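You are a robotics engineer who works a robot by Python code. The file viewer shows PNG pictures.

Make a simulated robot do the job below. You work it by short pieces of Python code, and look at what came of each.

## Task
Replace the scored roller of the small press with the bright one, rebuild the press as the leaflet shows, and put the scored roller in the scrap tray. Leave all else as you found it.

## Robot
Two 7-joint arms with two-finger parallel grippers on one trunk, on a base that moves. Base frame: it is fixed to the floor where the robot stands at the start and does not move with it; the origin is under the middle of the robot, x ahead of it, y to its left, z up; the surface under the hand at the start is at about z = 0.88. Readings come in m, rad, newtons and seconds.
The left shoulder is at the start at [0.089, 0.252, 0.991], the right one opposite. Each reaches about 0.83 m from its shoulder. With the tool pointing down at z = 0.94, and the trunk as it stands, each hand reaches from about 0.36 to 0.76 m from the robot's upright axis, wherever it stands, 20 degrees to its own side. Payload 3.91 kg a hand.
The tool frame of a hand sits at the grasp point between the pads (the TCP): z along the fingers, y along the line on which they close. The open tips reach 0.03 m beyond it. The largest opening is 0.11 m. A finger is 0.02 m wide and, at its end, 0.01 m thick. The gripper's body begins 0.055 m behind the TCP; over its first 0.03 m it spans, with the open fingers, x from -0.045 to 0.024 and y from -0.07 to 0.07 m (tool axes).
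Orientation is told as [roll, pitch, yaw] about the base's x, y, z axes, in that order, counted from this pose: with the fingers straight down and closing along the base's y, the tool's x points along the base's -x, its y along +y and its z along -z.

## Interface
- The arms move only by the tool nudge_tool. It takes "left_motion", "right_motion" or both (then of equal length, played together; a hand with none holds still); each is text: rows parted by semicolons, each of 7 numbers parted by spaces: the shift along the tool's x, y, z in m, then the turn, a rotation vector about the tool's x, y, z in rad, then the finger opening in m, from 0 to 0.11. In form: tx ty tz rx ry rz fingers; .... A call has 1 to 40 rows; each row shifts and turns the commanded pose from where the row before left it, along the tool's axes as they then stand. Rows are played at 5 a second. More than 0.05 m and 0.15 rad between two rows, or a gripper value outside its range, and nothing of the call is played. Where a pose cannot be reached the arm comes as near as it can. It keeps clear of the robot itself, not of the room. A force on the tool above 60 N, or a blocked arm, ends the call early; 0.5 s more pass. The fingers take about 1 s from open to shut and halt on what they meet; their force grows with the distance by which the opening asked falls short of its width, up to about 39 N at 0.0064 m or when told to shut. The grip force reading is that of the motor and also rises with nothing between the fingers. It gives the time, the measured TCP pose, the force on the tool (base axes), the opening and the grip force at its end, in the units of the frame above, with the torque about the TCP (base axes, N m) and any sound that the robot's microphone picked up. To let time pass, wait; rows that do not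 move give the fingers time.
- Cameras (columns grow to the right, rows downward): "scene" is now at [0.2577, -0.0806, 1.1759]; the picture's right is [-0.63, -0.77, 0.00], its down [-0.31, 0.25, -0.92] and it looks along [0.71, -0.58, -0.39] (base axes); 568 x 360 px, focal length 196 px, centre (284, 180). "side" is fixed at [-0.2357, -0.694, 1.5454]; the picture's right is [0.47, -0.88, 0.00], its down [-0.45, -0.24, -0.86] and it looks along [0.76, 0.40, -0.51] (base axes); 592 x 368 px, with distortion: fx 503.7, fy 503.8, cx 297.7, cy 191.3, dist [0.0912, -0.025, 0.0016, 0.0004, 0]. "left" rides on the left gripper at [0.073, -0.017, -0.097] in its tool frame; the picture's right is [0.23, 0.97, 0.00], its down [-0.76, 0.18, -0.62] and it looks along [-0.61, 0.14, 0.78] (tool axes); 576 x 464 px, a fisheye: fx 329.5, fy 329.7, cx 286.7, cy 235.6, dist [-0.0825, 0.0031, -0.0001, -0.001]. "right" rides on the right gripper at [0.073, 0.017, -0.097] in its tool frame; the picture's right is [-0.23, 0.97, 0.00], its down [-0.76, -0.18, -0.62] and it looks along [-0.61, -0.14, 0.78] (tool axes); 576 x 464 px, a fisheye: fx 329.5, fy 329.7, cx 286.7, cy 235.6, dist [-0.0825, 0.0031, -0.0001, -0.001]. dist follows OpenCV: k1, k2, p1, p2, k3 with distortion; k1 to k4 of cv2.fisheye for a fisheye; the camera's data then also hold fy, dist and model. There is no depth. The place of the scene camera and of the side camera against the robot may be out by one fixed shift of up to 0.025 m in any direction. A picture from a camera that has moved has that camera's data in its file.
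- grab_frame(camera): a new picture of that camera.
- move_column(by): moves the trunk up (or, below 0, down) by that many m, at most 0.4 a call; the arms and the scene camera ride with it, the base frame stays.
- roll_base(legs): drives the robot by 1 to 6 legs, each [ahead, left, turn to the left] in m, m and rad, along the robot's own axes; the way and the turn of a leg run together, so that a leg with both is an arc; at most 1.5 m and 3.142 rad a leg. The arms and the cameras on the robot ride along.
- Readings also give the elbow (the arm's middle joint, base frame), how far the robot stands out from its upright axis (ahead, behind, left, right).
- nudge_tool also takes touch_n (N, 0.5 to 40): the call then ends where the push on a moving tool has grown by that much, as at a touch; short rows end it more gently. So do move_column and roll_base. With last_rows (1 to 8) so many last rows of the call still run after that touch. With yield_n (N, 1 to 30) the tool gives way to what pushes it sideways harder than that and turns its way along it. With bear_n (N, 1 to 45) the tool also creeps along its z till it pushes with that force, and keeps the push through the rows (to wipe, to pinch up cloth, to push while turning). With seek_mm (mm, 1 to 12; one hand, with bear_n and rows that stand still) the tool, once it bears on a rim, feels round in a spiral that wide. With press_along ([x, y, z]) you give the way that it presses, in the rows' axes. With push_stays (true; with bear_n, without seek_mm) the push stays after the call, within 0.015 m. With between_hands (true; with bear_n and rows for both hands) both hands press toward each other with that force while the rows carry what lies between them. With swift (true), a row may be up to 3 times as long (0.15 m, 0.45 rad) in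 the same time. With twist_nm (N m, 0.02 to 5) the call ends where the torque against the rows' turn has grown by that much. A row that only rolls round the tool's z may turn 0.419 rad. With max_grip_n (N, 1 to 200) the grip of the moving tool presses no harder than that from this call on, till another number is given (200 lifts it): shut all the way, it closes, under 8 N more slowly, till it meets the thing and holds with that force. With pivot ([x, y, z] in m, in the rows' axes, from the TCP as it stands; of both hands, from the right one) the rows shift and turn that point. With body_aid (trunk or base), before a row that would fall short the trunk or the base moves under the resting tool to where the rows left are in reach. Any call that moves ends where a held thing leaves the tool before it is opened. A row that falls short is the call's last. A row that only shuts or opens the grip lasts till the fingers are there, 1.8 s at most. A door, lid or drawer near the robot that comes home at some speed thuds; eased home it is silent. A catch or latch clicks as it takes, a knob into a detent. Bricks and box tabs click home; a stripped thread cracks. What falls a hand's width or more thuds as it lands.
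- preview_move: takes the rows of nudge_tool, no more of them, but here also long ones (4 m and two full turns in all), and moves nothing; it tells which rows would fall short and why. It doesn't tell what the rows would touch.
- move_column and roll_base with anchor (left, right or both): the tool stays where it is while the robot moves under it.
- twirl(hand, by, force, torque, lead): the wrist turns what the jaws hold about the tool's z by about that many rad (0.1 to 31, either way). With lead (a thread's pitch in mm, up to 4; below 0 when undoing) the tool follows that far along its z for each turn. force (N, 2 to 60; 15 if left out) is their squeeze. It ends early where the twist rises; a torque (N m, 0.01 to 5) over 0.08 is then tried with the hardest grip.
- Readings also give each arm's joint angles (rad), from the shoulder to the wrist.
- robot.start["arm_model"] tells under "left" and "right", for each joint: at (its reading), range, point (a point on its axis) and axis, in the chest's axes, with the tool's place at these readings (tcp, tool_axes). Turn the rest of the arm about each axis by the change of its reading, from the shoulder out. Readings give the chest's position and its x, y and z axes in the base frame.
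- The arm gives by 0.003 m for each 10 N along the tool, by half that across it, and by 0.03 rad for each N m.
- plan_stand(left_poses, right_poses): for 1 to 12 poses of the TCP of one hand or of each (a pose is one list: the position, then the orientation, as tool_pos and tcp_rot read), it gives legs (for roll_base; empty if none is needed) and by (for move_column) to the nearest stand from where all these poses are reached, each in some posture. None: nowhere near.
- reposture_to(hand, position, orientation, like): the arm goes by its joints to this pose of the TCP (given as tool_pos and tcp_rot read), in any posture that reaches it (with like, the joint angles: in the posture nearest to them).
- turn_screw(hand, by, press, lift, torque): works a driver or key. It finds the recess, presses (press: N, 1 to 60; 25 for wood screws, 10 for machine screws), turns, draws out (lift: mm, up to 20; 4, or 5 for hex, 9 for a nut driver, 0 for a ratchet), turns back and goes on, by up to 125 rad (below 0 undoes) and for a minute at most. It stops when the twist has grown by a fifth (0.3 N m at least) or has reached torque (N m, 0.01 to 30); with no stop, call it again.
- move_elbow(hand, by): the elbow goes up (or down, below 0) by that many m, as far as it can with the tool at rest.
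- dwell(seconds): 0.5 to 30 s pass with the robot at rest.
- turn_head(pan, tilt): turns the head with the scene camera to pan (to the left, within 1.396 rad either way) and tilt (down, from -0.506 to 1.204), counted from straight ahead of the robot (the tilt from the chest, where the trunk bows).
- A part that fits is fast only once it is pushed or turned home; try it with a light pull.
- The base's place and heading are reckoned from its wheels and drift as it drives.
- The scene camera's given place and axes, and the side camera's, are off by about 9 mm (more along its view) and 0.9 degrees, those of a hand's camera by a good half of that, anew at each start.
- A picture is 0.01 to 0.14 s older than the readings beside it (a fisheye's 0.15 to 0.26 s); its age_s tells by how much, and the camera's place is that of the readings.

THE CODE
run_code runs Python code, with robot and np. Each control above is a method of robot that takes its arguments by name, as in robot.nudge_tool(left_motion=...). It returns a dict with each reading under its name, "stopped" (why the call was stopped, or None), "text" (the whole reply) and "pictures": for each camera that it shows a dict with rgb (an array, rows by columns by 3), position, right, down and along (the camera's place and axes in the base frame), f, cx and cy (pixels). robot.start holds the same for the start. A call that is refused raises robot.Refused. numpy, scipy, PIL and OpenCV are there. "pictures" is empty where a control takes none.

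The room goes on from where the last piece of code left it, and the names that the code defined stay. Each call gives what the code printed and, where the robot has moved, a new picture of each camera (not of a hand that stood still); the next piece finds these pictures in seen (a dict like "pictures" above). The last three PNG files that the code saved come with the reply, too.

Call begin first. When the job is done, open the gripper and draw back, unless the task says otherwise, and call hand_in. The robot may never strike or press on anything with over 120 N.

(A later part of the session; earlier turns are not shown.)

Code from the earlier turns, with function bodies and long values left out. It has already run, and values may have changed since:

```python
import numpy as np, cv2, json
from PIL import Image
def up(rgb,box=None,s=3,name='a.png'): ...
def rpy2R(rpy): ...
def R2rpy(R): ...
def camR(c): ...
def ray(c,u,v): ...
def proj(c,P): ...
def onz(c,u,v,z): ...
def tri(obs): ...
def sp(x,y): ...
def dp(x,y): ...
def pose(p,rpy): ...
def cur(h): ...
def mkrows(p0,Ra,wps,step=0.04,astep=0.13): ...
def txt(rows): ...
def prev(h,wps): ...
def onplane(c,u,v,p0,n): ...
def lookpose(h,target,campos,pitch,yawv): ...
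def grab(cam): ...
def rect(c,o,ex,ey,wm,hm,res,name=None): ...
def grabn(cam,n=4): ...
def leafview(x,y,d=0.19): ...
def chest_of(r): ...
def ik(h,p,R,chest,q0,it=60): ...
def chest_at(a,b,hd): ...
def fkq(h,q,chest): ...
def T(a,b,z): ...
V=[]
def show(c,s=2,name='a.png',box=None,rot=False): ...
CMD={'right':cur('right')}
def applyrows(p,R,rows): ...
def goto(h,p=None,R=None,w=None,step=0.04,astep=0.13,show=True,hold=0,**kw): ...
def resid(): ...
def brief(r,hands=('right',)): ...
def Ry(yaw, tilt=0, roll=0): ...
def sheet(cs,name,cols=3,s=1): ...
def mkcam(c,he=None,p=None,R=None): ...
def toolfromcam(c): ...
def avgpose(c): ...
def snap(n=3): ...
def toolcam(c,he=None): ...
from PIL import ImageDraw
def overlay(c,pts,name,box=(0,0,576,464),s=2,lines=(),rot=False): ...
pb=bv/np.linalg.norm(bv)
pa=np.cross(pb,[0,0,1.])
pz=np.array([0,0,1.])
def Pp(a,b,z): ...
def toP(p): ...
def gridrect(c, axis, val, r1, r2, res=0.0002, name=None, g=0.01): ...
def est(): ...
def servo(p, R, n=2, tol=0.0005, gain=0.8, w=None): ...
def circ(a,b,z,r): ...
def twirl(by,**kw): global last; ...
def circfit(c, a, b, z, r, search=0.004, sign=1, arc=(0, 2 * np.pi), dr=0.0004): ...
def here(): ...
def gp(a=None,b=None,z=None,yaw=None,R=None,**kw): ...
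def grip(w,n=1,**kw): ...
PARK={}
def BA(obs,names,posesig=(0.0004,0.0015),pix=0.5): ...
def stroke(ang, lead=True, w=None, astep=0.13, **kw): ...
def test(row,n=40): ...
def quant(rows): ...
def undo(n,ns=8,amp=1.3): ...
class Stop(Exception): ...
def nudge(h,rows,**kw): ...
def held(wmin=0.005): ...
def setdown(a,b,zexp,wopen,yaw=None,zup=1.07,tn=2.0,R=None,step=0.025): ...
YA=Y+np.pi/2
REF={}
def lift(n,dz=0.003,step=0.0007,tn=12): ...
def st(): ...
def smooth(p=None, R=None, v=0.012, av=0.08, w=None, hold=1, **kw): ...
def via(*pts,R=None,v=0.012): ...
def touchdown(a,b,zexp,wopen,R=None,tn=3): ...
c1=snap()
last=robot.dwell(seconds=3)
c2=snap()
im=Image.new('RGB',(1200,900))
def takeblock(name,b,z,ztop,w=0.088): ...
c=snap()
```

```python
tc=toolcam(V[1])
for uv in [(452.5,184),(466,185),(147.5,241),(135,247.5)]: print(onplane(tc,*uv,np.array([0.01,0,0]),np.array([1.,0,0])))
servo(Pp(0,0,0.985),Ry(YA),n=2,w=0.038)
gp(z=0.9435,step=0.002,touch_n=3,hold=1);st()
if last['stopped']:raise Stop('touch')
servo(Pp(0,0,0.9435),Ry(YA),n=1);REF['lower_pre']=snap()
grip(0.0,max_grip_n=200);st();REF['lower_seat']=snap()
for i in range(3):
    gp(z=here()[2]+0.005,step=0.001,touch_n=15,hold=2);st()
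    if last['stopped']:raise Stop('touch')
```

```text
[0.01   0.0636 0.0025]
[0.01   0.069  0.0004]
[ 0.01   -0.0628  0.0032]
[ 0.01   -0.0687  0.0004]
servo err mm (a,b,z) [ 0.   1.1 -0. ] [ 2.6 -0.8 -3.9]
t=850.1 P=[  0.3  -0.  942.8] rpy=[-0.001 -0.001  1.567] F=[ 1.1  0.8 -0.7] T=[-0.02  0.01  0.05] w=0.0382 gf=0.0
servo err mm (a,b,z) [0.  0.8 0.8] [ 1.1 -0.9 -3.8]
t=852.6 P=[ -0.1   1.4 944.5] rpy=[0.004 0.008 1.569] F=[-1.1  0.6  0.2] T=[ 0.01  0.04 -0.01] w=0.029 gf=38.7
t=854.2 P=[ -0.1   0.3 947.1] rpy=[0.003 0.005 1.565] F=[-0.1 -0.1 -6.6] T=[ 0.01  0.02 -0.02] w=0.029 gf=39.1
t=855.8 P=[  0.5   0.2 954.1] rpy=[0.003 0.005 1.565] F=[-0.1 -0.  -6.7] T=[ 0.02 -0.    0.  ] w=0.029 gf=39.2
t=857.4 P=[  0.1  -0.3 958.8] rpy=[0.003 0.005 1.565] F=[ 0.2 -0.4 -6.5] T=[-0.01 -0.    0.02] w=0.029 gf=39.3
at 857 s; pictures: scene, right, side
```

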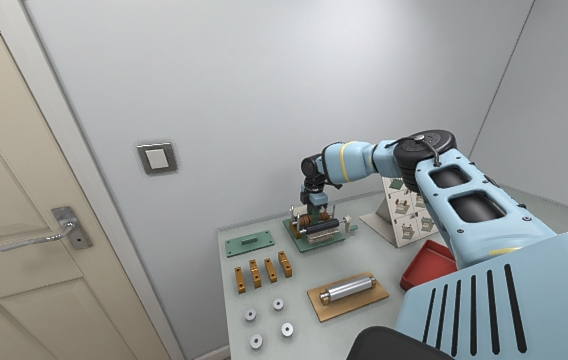

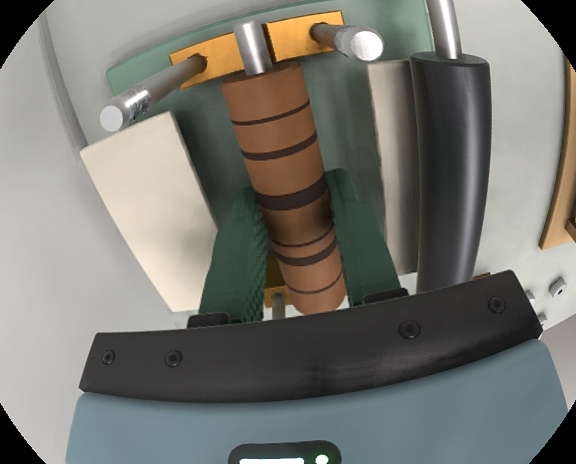

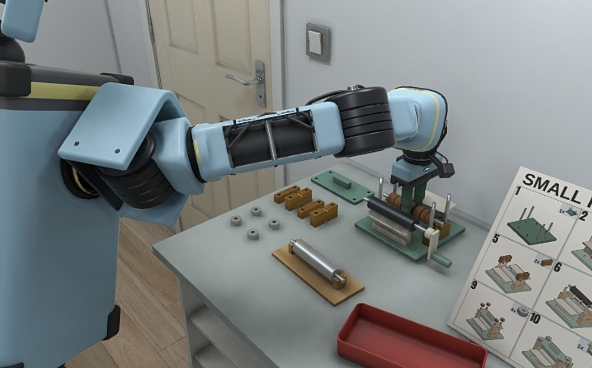

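```python
smooth(Pp(0,0,1.038),v=0.005,touch_n=6);st();held()
if last['stopped']:raise Stop('touch')
via((-0.17,-0.01,1.038),(-0.17,-0.01,0.93),v=0.01)
servo(Pp(-0.17,-0.01,0.921),Ry(YA),n=2)
gp(z=0.908,step=0.0006,touch_n=6);st()
gp(z=here()[2]-0.0015,step=0.0005,hold=3);st()
PARK['old']=est();grip(0.040);last=robot.dwell(seconds=2);snap();grip(0.05)
smooth(Pp(-0.17,-0.01,1.0),v=0.01)
prev('right',[(Pp(-0.255,0.02,1.0),Ry(YA)),(Pp(-0.255,0.02,0.93),Ry(YA))])
smooth(Pp(-0.25,0.02,1.02),v=0.02,hold=2);c=snap();cA=c
gridrect(c,'z',0.91,(-0.09,0.14),(-0.32,-0.14),res=0.0002,name='a.png');
```

```text
t=861.6 P=[   1.1    1.3 1038.4] rpy=[0.003 0.005 1.565] F=[ 0.1 -1.6 -7.1] T=[ 0.03 -0.01 -0.02] w=0.029 gf=39.2
servo err mm (a,b,z) [-0.6 -0.1  0.2] [ 2.  -0.3  4.4]
t=874.9 P=[-169.2   -9.3  915.3] rpy=[0.002 0.006 1.576] F=[-0.1 -0.  -5.1] T=[-0.02 -0.01 -0.03] w=0.029 gf=39.0 stopped in row 15 (rig..touch
t=876.2 P=[-169.1   -9.7  915.5] rpy=[0.    0.002 1.573] F=[-0.3  1.  -3.5] T=[-0.18  0.04 -0.01] w=0.029 gf=38.7
every row is in reach
at 885 s; pictures: scene, right, side, a.png
```

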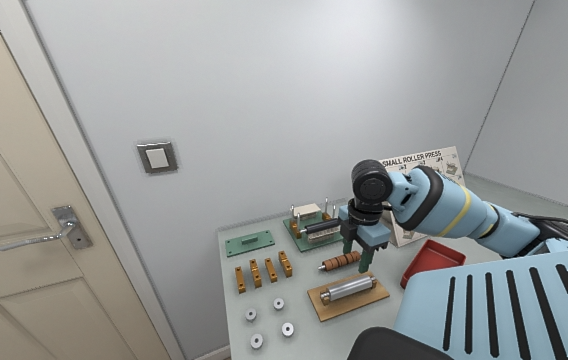

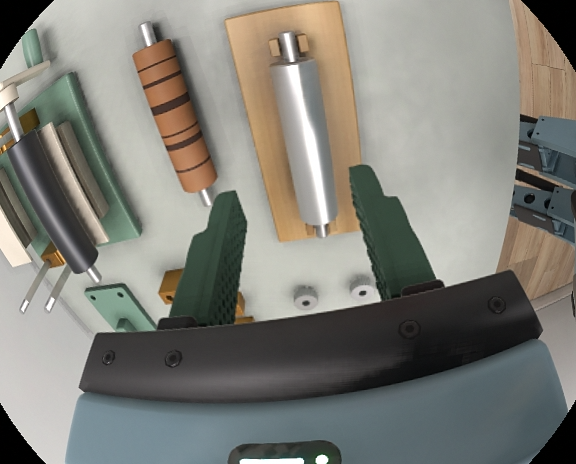

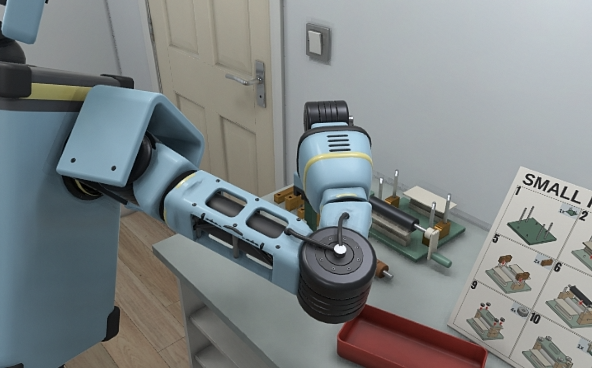

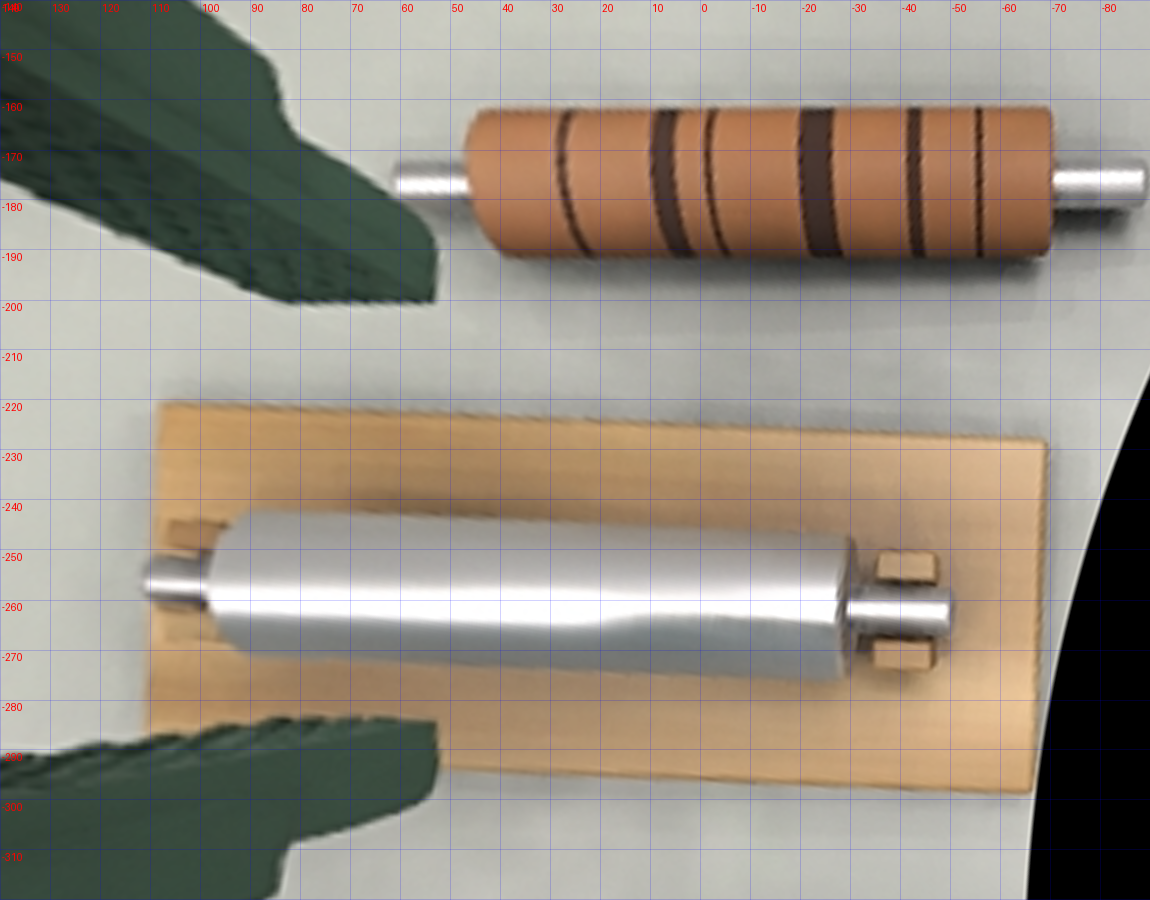

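```python
print(toP(last['right_elbow']))
last=robot.move_elbow(hand='right',by=0.12);print(toP(last['right_elbow']),last['stopped'],last['right_joint angles']);CMD['right']=est()
smooth(Pp(-0.259,0.12,1.0),Ry(YA),v=0.02,hold=2);cB=snap()
gridrect(cB,'z',0.905,(-0.06,0.14),(-0.30,-0.22),res=0.00016,name='a.png');gridrect(cA,'z',0.905,(-0.06,0.14),(-0.30,-0.22),res=0.00016,name='b.png');
print(toP(cA['position']),toP(cB['position']),toP(last['right_elbow']))
```

```text
[-0.4435 -0.2062  1.1198]
[-0.4491 -0.2126  1.1878] None [-1.126, 1.288, 1.555, 2.311, 1.597, -1.641, -0.611]
[-0.2637 -0.0559  1.1169] [-0.2716  0.0419  1.097 ] [-0.3658 -0.1703  1.1924]
at 889 s; pictures: scene, right, side, a.png, b.png
```

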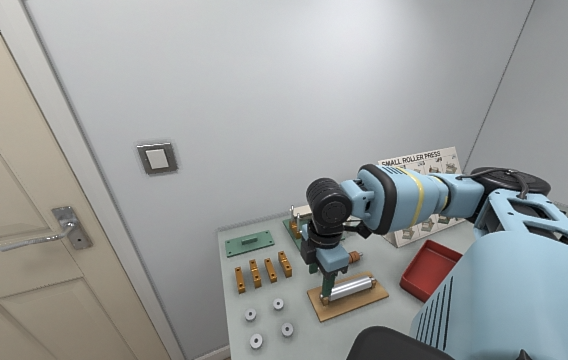

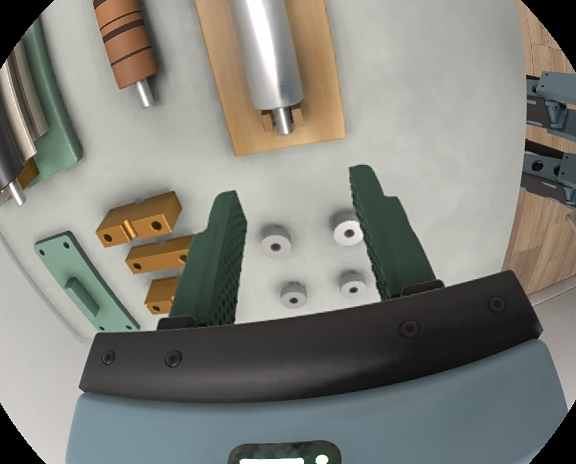

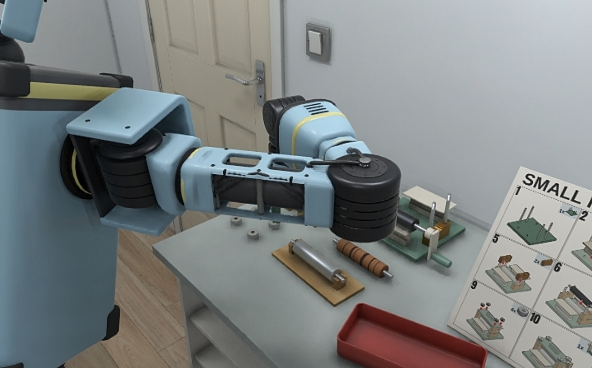

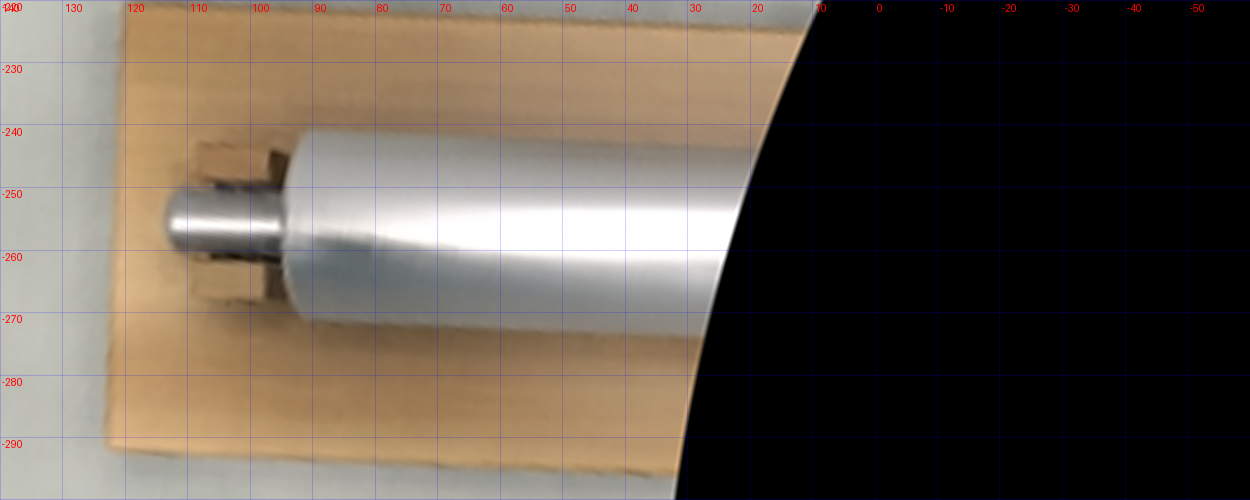

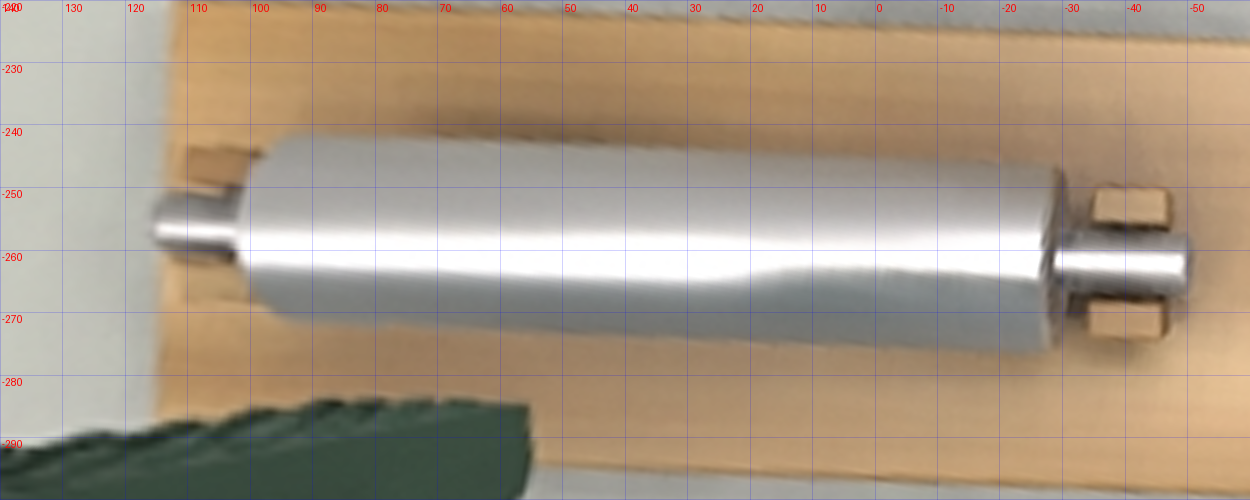

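```python
Rn=Ry(YA-0.045);pn=Pp(-0.2587,0.0315,0.925)
smooth(pn+[0,0,0.06],Rn,v=0.02,w=0.045);servo(pn+[0,0,0.035],Rn,n=1);print(toP(last['right_elbow']))
goto('right',pn,step=0.003,touch_n=3,hold=1,show=False);st()
if last['stopped']:raise Stop('touch')
servo(pn,Rn,n=2)
grip(0.0,max_grip_n=200);st()
for i in range(3):
    gp(z=here()[2]+0.007,step=0.001,touch_n=15,hold=2);st()
    if last['stopped']:raise Stop('touch')
cN=snap()
def toolrect(c,zt,xr=(-0.1,0.1),yr=(-0.05,0.05),res=0.0002,g=0.01):
    # plane z=zt of the tool frame; picture right = tool x, down = tool y
    tc=toolcam(c);im=Image.fromarray(rect(tc,[xr[0],yr[0],zt],[1,0,0],[0,1,0],xr[1]-xr[0],yr[1]-yr[0],res));d=ImageDraw.Draw(im,'RGBA')
    for v in np.arange(np.ceil(xr[0]/g-1e-6),np.floor(xr[1]/g+1e-6)+1)*g:
        x=(v-xr[0])/res;d.line([x,0,x,im.height],fill=(0,0,255,45));d.text((x+2,2),f'{v*1000:.0f}',fill=(255,0,0))
    for v in np.arange(np.ceil(yr[0]/g-1e-6),np.floor(yr[1]/g+1e-6)+1)*g:
        y=(v-yr[0])/res;d.line([0,y,im.width,y],fill=(0,0,255,45));d.text((2,y+1),f'{v*1000:.0f}',fill=(255,0,0))
    return im
def stack(ims,name,hor=False):
    if hor:
        im=Image.new('RGB',(sum(i.width for i in ims),max(i.height for i in ims)));x=0
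        for i in ims: im.paste(i,(x,0));x+=i.width
    else:
        im=Image.new('RGB',(max(i.width for i in ims),sum(i.height for i in ims)));y=0
        for i in ims: im.paste(i,(0,y));y+=i.height
    im.save(name)
stack([toolrect(k,0.02,(-0.09,0.09),(-0.03,0.03),0.00015) for k in (REF['lower_seat'],cN)],'a.png')
print(toP(REF['lower_seat']['tp']))
```

```text
servo err mm (a,b,z) [-0.8  0.8 -0.1] [ 3.4 -1.8 -0.2]
[-0.4477 -0.2127  1.1535]
t=896.2 P=[-257.3   32.5  923.7] rpy=[ 0.002 -0.003  1.526] F=[-0.8  0.3 -0.7] T=[-0.01 -0.03  0.01] w=0.045 gf=0.2
servo err mm (a,b,z) [-0.5 -0.   0.7] [ 2.6 -0.3 -0.1]
t=899.6 P=[-259.3   32.1  926.3] rpy=[0.004 0.005 1.527] F=[ 0.2  0.2 -0.1] T=[ 0.03 -0.02 -0.01] w=0.0289 gf=38.6
t=901.6 P=[-258.    31.9  929.1] rpy=[0.004 0.005 1.527] F=[-0.1  0.4 -6.9] T=[ 0.03 -0.03  0.  ] w=0.0289 gf=38.5
t=904.2 P=[-258.9   31.9  938.3] rpy=[0.004 0.005 1.527] F=[ 0.2 -0.2 -6.6] T=[ 0.04 -0.06  0.01] w=0.0289 gf=39.0
t=906.2 P=[-258.4   33.1  946.7] rpy=[0.004 0.005 1.527] F=[-0.1  0.2 -6.3] T=[ 0.02  0.01 -0.01] w=0.0289 gf=39.1
[-0.0008  0.0013  0.9449]
at 906 s; pictures: scene, right, side, a.png
```

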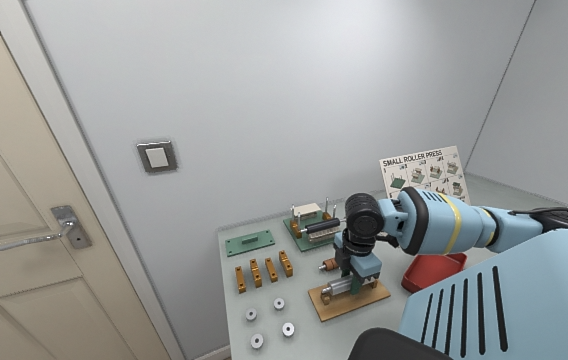

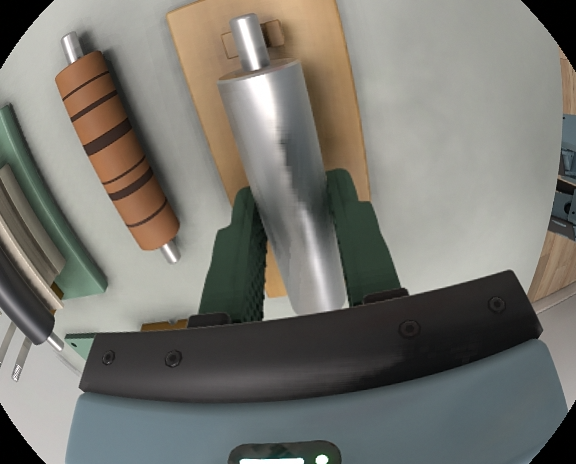

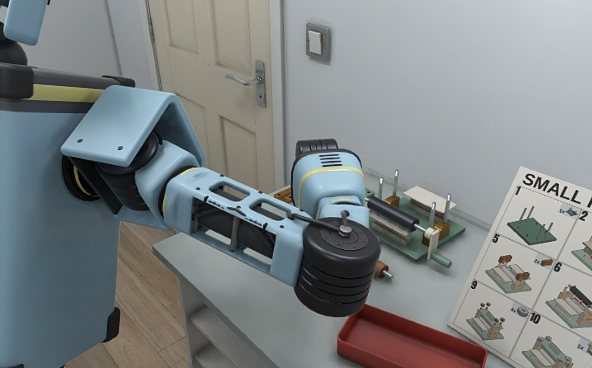

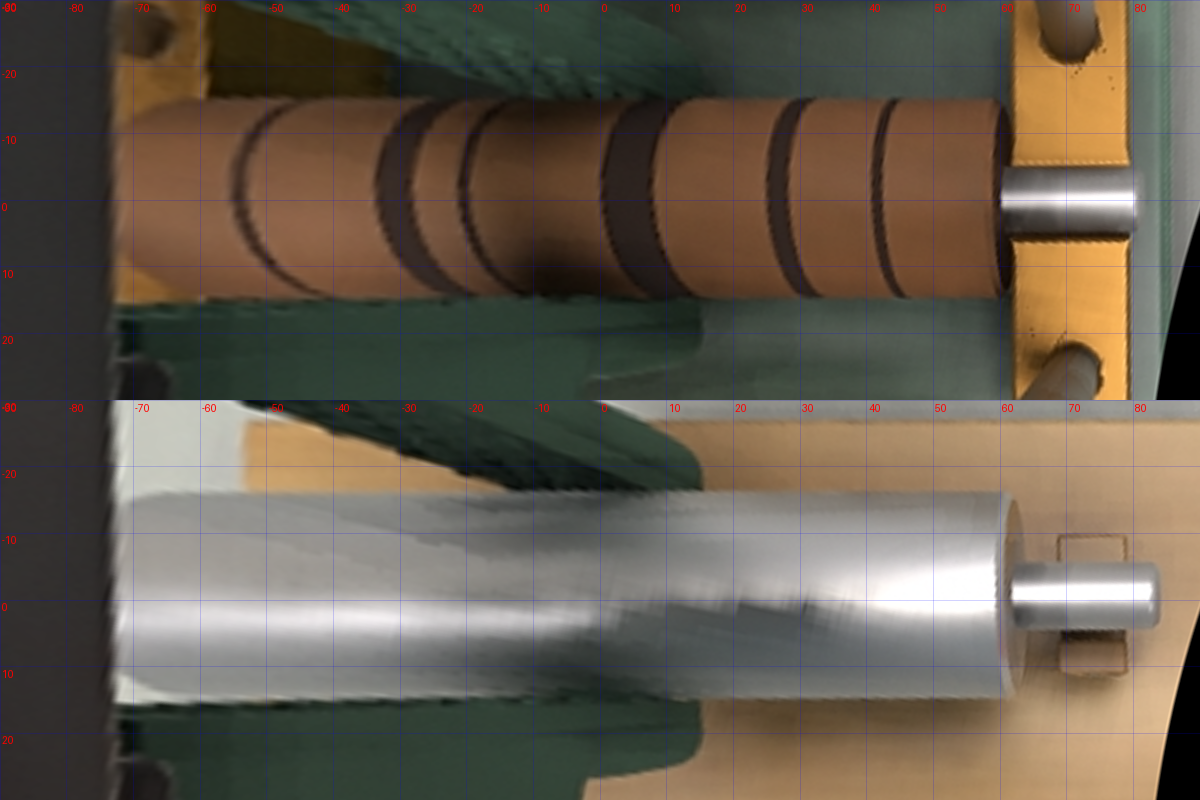

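```python
via((-0.2587,0.0315,0.97),v=0.008);via((-0.15,0.01,1.04),(0,0.003,1.04),R=Ry(YA),v=0.01)
servo(Pp(0,0.003,1.03),Ry(YA),n=1)
smooth(Pp(0,0.003,0.962),v=0.004,touch_n=5);st()
if last['stopped']:raise Stop('touch')
servo(Pp(0,0.003,0.962),Ry(YA),n=2);c=snap()
zt=c['tp'][2]-0.924
stack([toolrect(c,0.02,(-0.09,0.09),(-0.04,0.04),0.00015),toolrect(c,zt,(-0.09,0.09),(-0.04,0.04),0.00015)],'a.png')
```

```text
servo err mm (a,b,z) [ 0.1  1.4 -0.7] [-4.  -0.8 -0.4]
t=921.7 P=[ -0.1   5.2 960.5] rpy=[0.005 0.    1.571] F=[ 0.3 -0.3 -6.6] T=[-0.    0.01  0.  ] w=0.0289 gf=39.2
servo err mm (a,b,z) [ 0.4 -1.6  1.1] [-4.3 -2.6  0.3]
at 924 s; pictures: scene, right, side, a.png
```

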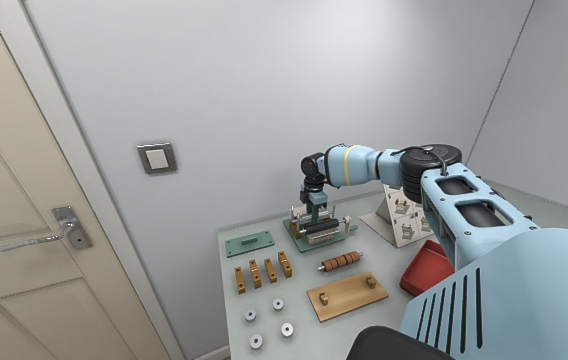

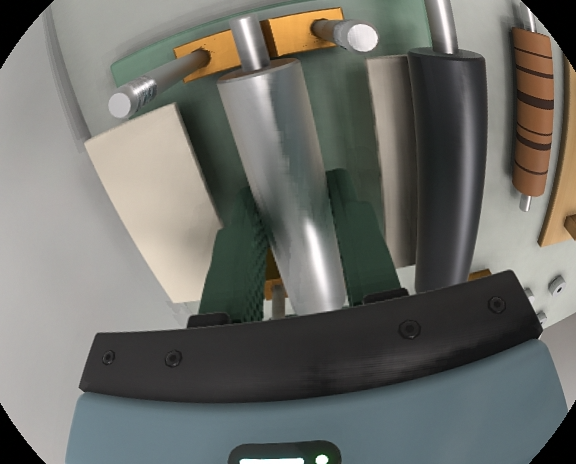

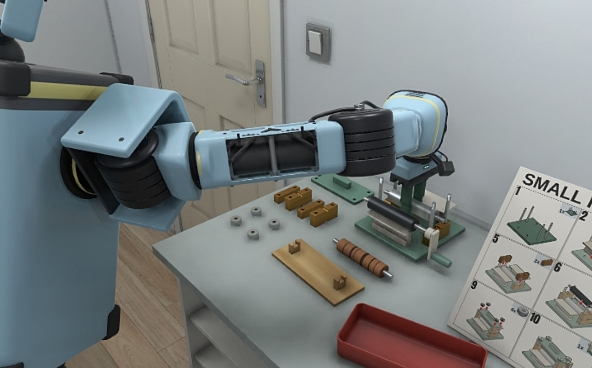

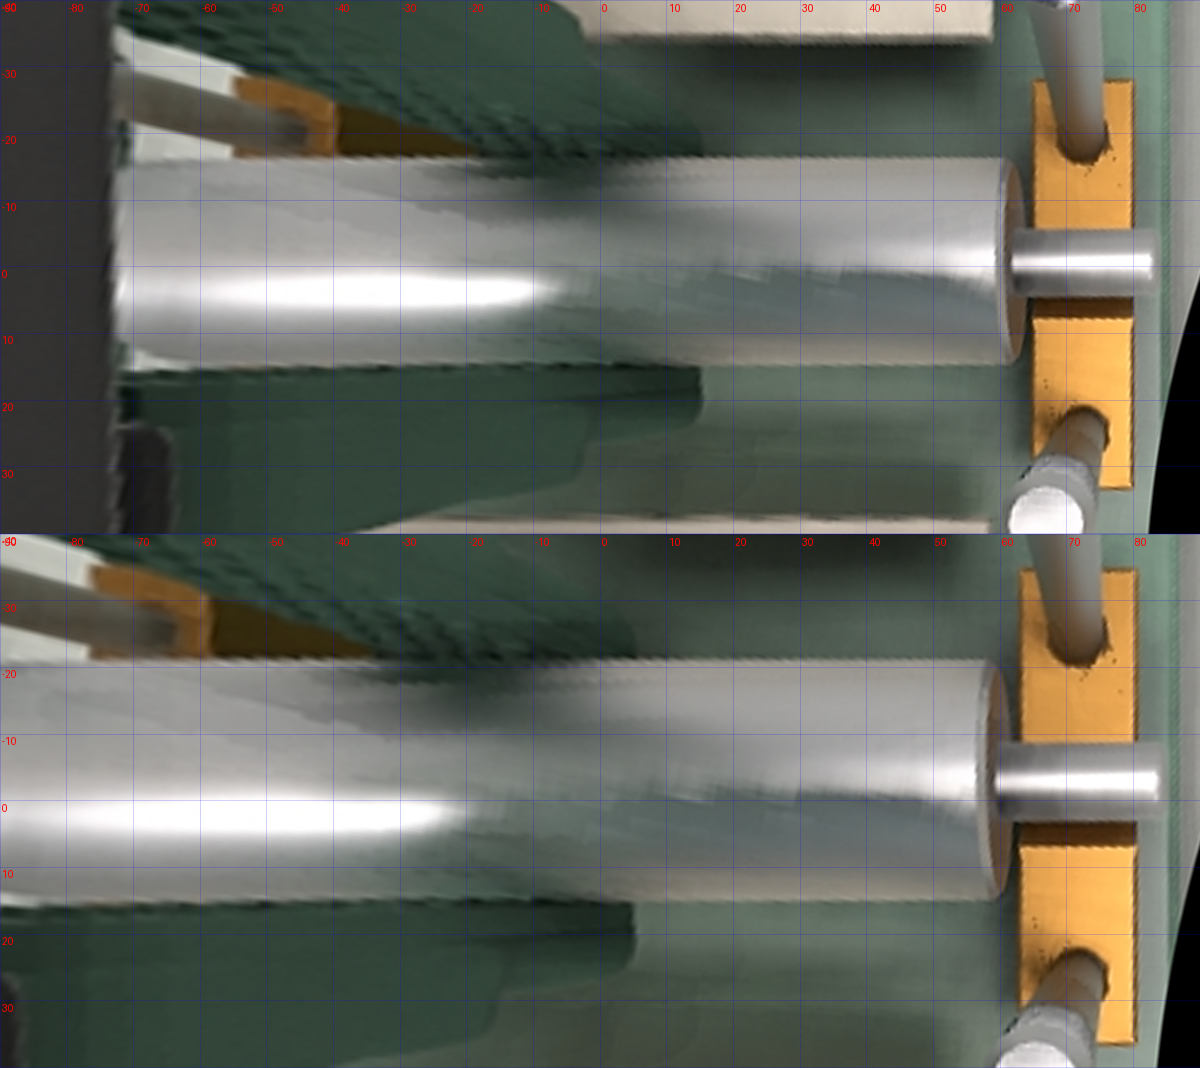

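```python
def rel(da=0,db=0,dz=0,**kw):
    kw.setdefault('hold',2);return goto('right',CMD['right'][0]+da*pa+db*pb+dz*pz,show=False,**kw)
rel(-0.0012,0.0006)
rel(dz=-0.024,step=0.0007,touch_n=6,hold=0);st();print(toP(est()[0]))
rel(dz=-0.002,step=0.0005,hold=3);st()
c=snap()
stack([toolrect(k,0.02,(-0.09,0.09),(-0.04,0.04),0.00015) for k in (REF['lower_seat'],c)],'a.png')
```

```text
t=931.7 P=[ -1.    3.8 940.9] rpy=[-0.003  0.006  1.572] F=[-0.  -1.  -2.5] T=[-0.05  0.04  0.  ] w=0.0289 gf=38.3
[-0.0009  0.0036  0.9403]
t=933.2 P=[ -1.    3.9 940.8] rpy=[-0.005  0.006  1.572] F=[ 0.2 -0.5  2.5] T=[-0.1   0.04 -0.01] w=0.0289 gf=39.0
at 933 s; pictures: scene, right, side, a.png
```

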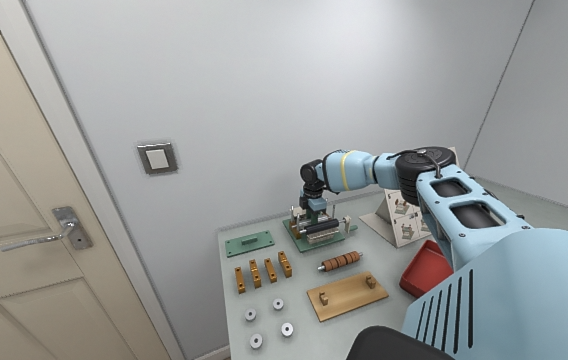

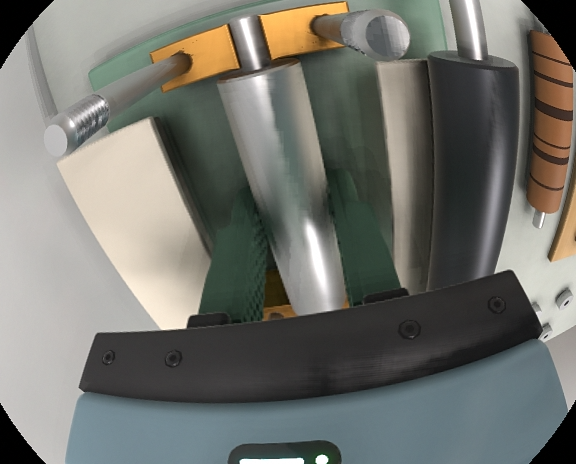

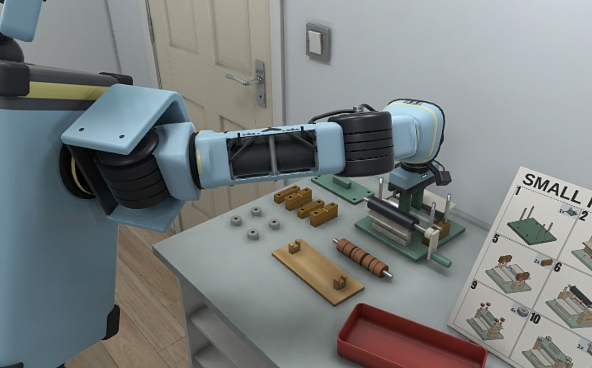

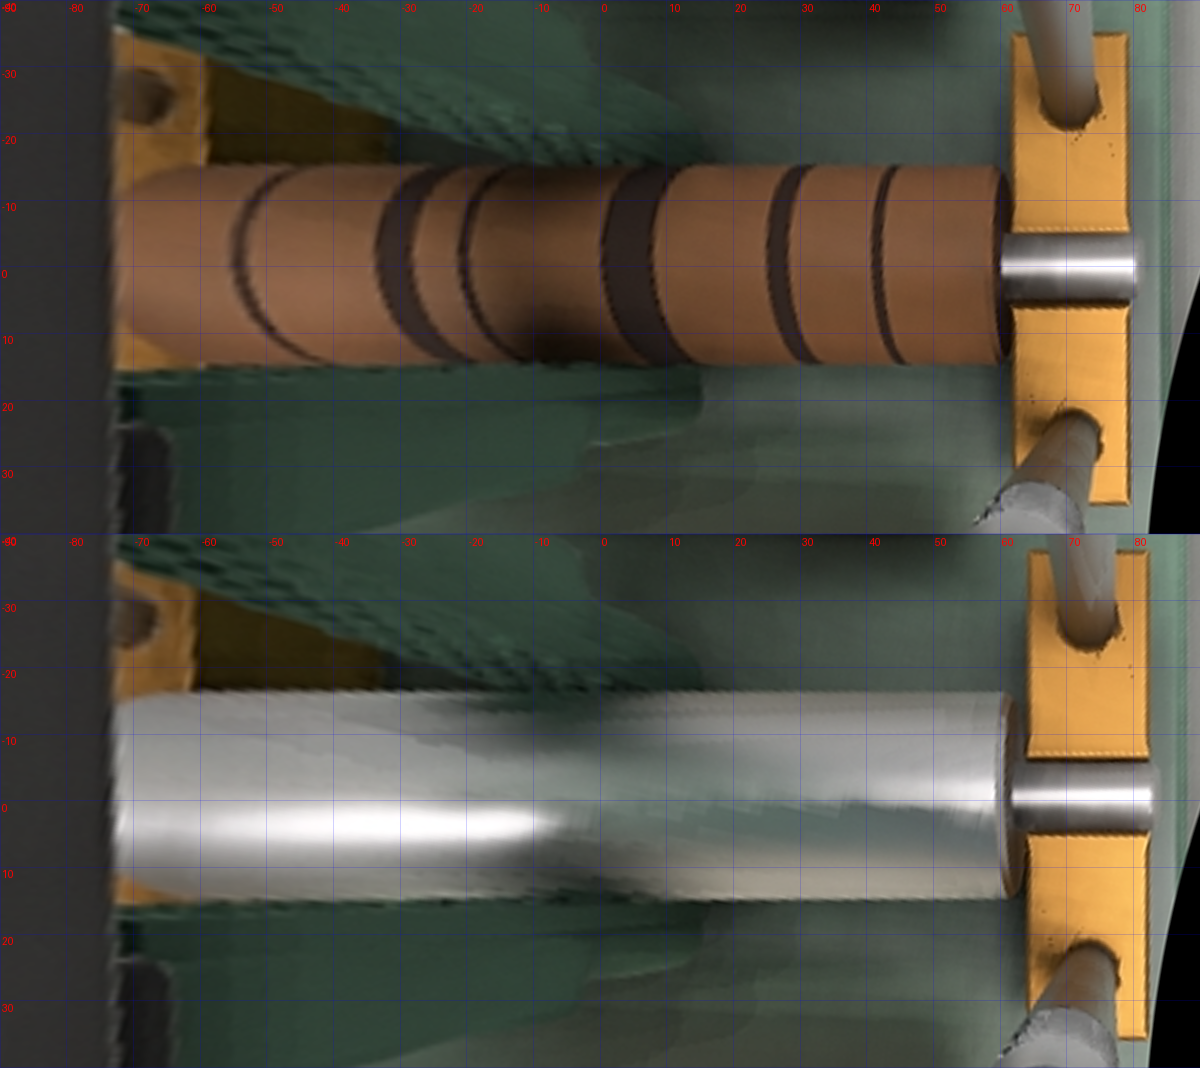

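```python
grip(0.037);st()
smooth(Pp(-0.001,0.003,0.985),v=0.004,touch_n=4);st()
smooth(Pp(0,0,1.05),v=0.012,hold=2,w=0.045);c=snap()
stack([gridrect(k,'z',0.924,(-0.11,0.11),(-0.045,0.045),res=0.0002) for k in (REF['lower_before'],c)],'a.png')
```

```text
t=935.1 P=[ -1.8   3.4 941.1] rpy=[-0.003  0.006  1.572] F=[0.2 0.1 0.2] T=[-0.01 -0.01  0.  ] w=0.0369 gf=0.1
t=938.7 P=[ -2.2   2.5 986.1] rpy=[-0.006 -0.004  1.57 ] F=[-0.7  0.2 -0.4] T=[-0.01  0.02 -0.01] w=0.0369 gf=0.0
at 941 s; pictures: scene, right, side, a.png
```

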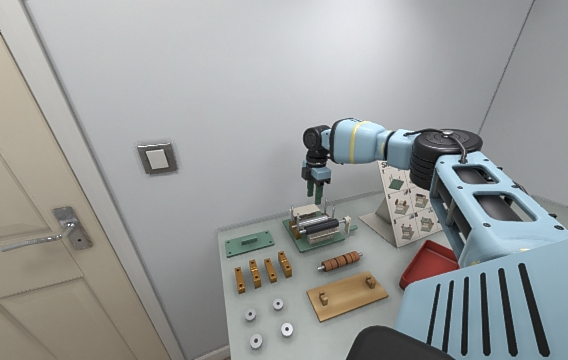

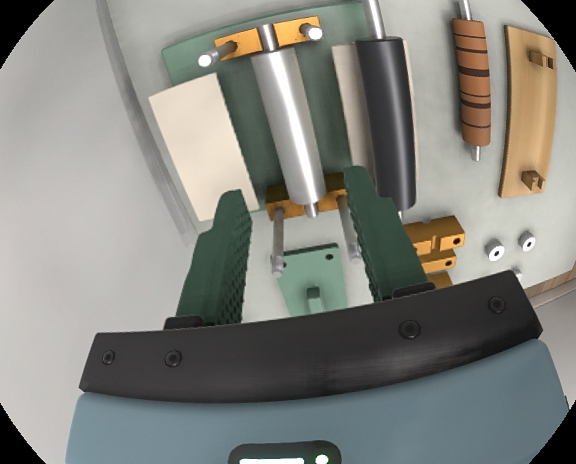

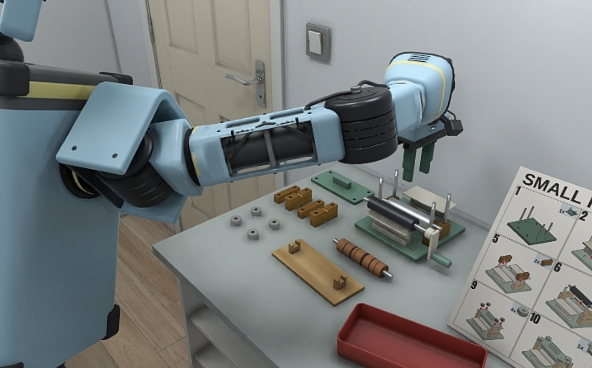

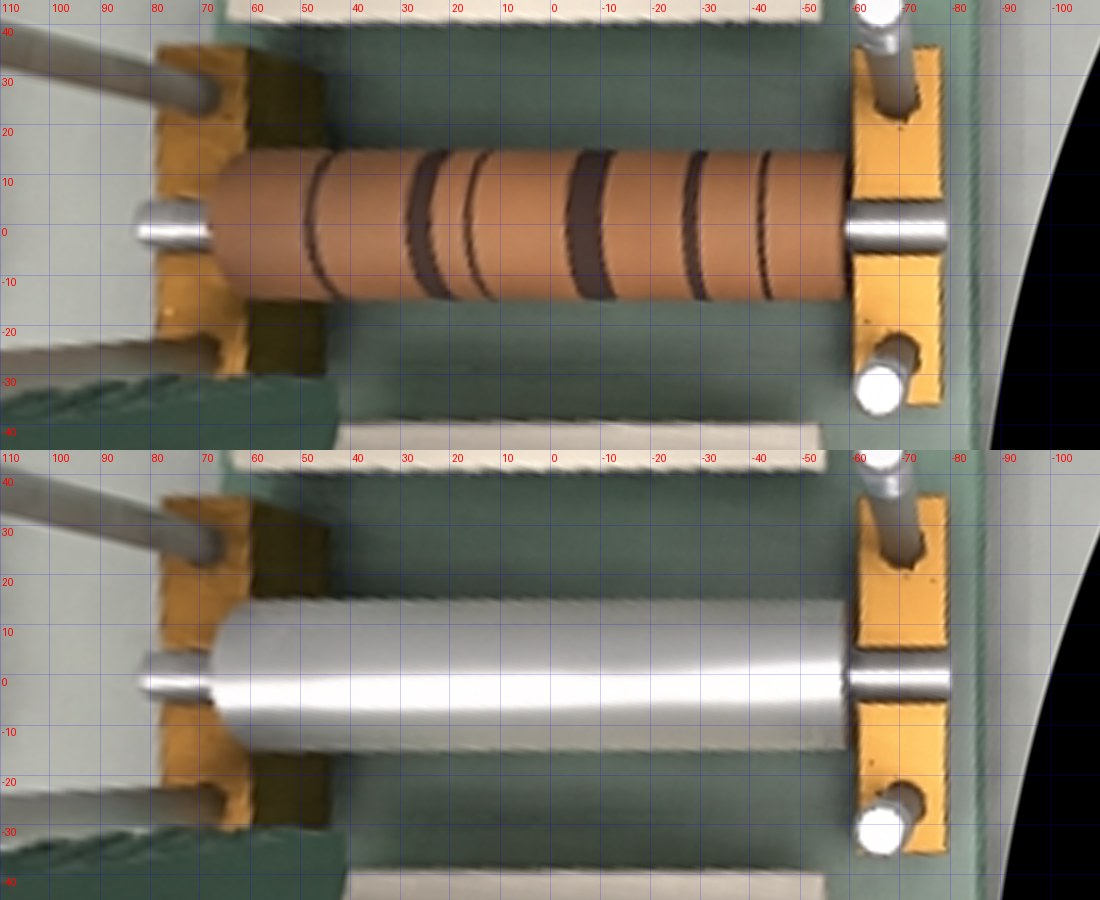

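```python
def cfit(c,C,e1,e2,r,search=0.003,sign=1,arc=(0,2*np.pi),dr=0.0004,res=0.0001):
    g=cv2.GaussianBlur(c['rgb'].astype(np.float32).mean(2),(0,0),0.5)
    t=np.linspace(*arc,60);U=np.cos(t)[:,None]*np.array(e1)+np.sin(t)[:,None]*np.array(e2)
    s=np.arange(-search,search+1e-9,res);A,B=np.meshgrid(s,s,indexing='ij')
    Cn=(np.array(C)+A[...,None]*np.array(e1)+B[...,None]*np.array(e2)).reshape(-1,1,3)
    def samp(rr):
        uv=proj(c,Cn+rr*U[None]).astype(np.float32);return cv2.remap(g,uv[...,0],uv[...,1],cv2.INTER_LINEAR)
    d=(samp(r+dr)-samp(r-dr));sc=(np.abs(d) if sign==0 else sign*d);sc=(np.sign(sc)*np.sqrt(np.abs(sc))).mean(1)
    w=np.maximum(sc-0.93*sc.max(),0);return (Cn[:,0]*w[:,None]).sum(0)/w.sum(),sc.max()
EX,EY=np.array([1.,0,0]),np.array([0,1.,0])
def pair(c,x,zt,r=0.0046,sign=1,y0=0,search=0.003):
    tc=toolcam(c);h=[cfit(tc,[x,y0+s*0.026,zt],EX,EY,r,sign=sign,search=search) for s in(-1,1)]
    p1,p2=h[0][0],h[1][0];sp=np.linalg.norm(p2-p1);m=(p1+p2)/2
    o=tc['position'];m2=o+(m-o)*0.052/sp
    print('pair mid',np.round(m*1000,2),'sp',round(sp*1000,2),'-> by scale',np.round(m2*1000,2),'yaw',round(np.arctan2(-(p2-p1)[0],(p2-p1)[1]),4),'q',np.round([h[0][1],h[1][1]],1))
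    return m,m2,np.arctan2(-(p2-p1)[0],(p2-p1)[1])
def pickblock(a,b,ztop,off,zg,w=0.088):
    smooth(Pp(here()[0],here()[1],1.05),v=0.03);smooth(Pp(a,b+off,1.05),Ry(YA),v=0.03,w=w);smooth(Pp(a,b+off,zg+0.035),v=0.02,hold=2)
    c=snap();h1,_=cfit(c,Pp(a+0.026,b,ztop),pa,pb,0.0046);h2,_=cfit(c,Pp(a-0.026,b,ztop),pa,pb,0.0046)
    h1,h2=toP(h1),toP(h2);m=(h1+h2)/2;dy=np.arctan2((h1-h2)[1],(h1-h2)[0]);print('block at',m,dy,np.linalg.norm(h1-h2))
    R=Ry(YA+dy);p=Pp(m[0],m[1]+off,zg)
    smooth(p+[0,0,0.002],R,v=0.005,touch_n=3)
    if last['stopped']:st();raise Stop('touch')
    servo(p,R,n=2);grip(0.0,max_grip_n=200);st();pg=est()
    smooth(CMD['right'][0]+[0,0,0.025],v=0.005);held();c=snap()
    return c,pg
for k,x,z in [('midR_up',-0.003,0.9628-0.9565),('midL_up',0.003,0.964-0.9565),('topL_up',0,0.989-0.976),('topR_up',0,0.9895-0.976)]:
    print(k,toP(REF[k.replace('up','seat')]['tp']));pair(REF[k],x,z)
c,pg=pickblock(-0.121,0.153,0.9125,-0.003,0.919)
H=pair(c,-0.003,pg[0][2]-0.9125)
```

```text
midR_up [-0.0004 -0.073   0.9622]
pair mid [-3.53 -0.32  6.3 ] sp 52.22 -> by scale [-3.2  -0.26  5.87] yaw -0.0001 q [6.  6.5]
midL_up [-0.001   0.0719  0.964 ]
pair mid [ 1.53 -0.23  7.5 ] sp 52.1 -> by scale [ 1.67 -0.2   7.3 ] yaw -0.0076 q [6.2 4.9]
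topL_up [0.0002 0.0701 0.9885]
pair mid [-1.26 -0.35 13.  ] sp 52.3 -> by scale [-0.82 -0.27 12.38] yaw -0.0009 q [5.6 4.6]
topR_up [ 0.0002 -0.0698  0.9888]
pair mid [-0.57 -0.44 13.5 ] sp 52.59 -> by scale [ 0.3  -0.29 12.26] yaw -0.0029 q [5.5 5.8]
block at [-0.1203  0.1536  0.9125] 0.0010549895569907743 0.05159826663060248
servo err mm (a,b,z) [ 0.6 -0.3  0.4] [ 6.   1.  -1.2]
t=952.7 P=[-119.5  149.9  918.5] rpy=[ 0.003 -0.004  1.57 ] F=[ 0.2 -0.1  0.1] T=[ 0.05  0.09 -0.02] w=0.0713 gf=38.7
pair mid [-3.15 -0.09  6.9 ] sp 51.5 -> by scale [-3.94 -0.22  7.92] yaw -0.0049 q [5.7 6.1]
at 955 s; pictures: scene, right, side
```

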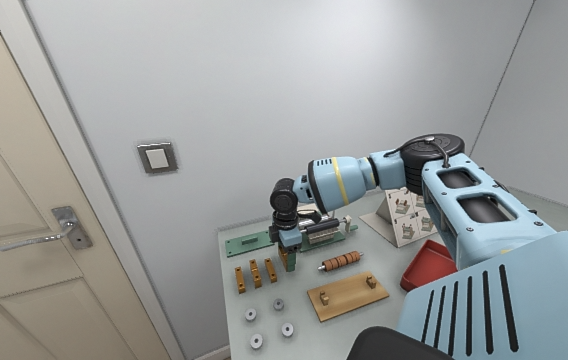

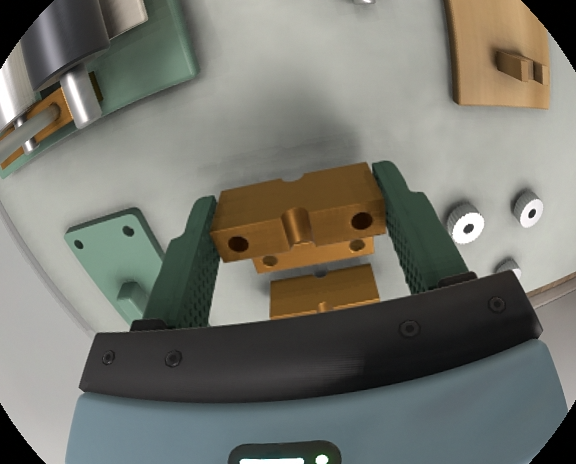

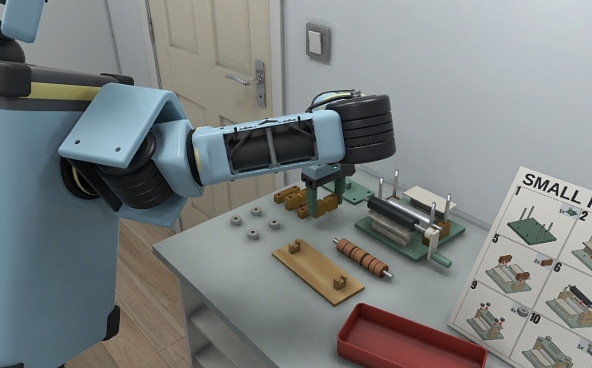

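```python
via((-0.15,0.12,0.975),(-0.15,-0.05,0.985),(-0.13,-0.0735,1.066),(0,-0.0735,1.068),R=Ry(YA))
servo(Pp(0,-0.0735,1.068),Ry(YA),n=2);c=snap()
H=pair(c,-0.0035,0.007)
zt=c['tp'][2]-0.998
Sd=pair(c,-0.0035,zt,r=0.0033,sign=0)
toolrect(c,zt,(-0.03,0.03),(-0.045,0.045),0.0001).save('a.png')
```

```text
servo err mm (a,b,z) [ 0.2  0.4 -0.4] [-4.   3.4 -0.3]
pair mid [-3.24 -0.13  7.  ] sp 51.6 -> by scale [-3.87 -0.24  7.82] yaw -0.0061 q [5.7 6.7]
pair mid [-3.13  0.76 69.57] sp 51.53 -> by scale [-3.86  0.65 71.08] yaw -0.0012 q [3.8 8.1]
at 969 s; pictures: scene, right, side, a.png
```

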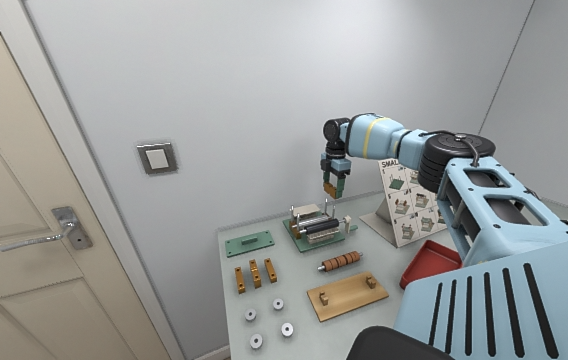

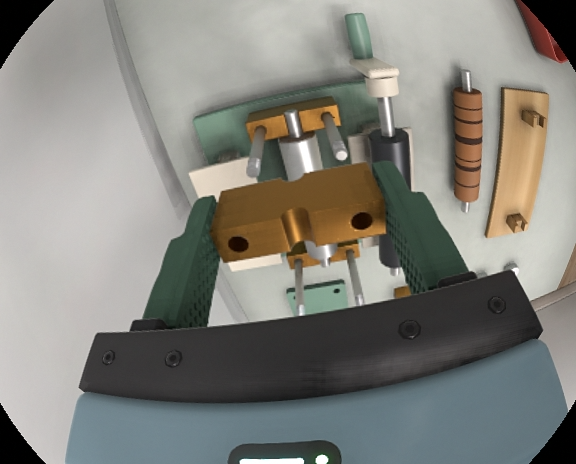

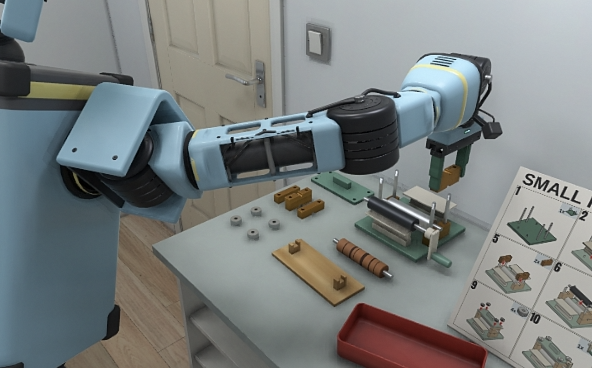

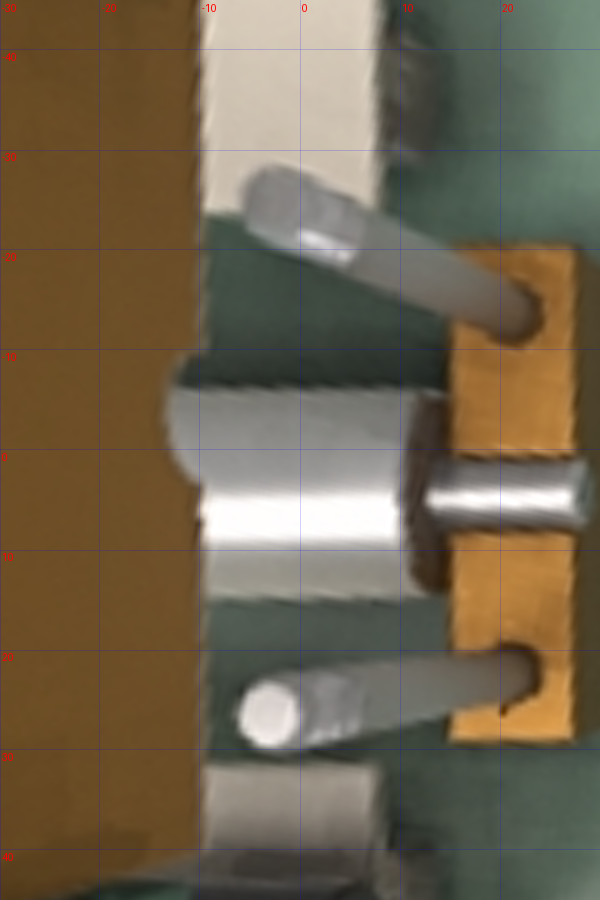

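```python
pe=toP(c['tp']);tgt=np.array([pe[0]-0.0008,pe[1]]);print(tgt)
servo(Pp(*tgt,1.043),Ry(YA),n=2)
rel(dz=-0.02,step=0.0005,touch_n=4,hold=2);st()
c=snap()
```

```text
[-0.0006 -0.0731]
servo err mm (a,b,z) [ 1.1 -0.4  1.3] [ 2.6 -3.1  0.1]
t=980.1 P=[   0.9  -72.1 1024.5] rpy=[ 0.    -0.003  1.571] F=[-0.4  0.2 -2.7] T=[-0.03  0.01 -0.04] w=0.0713 gf=39.0
at 980 s; pictures: scene, right, side
```

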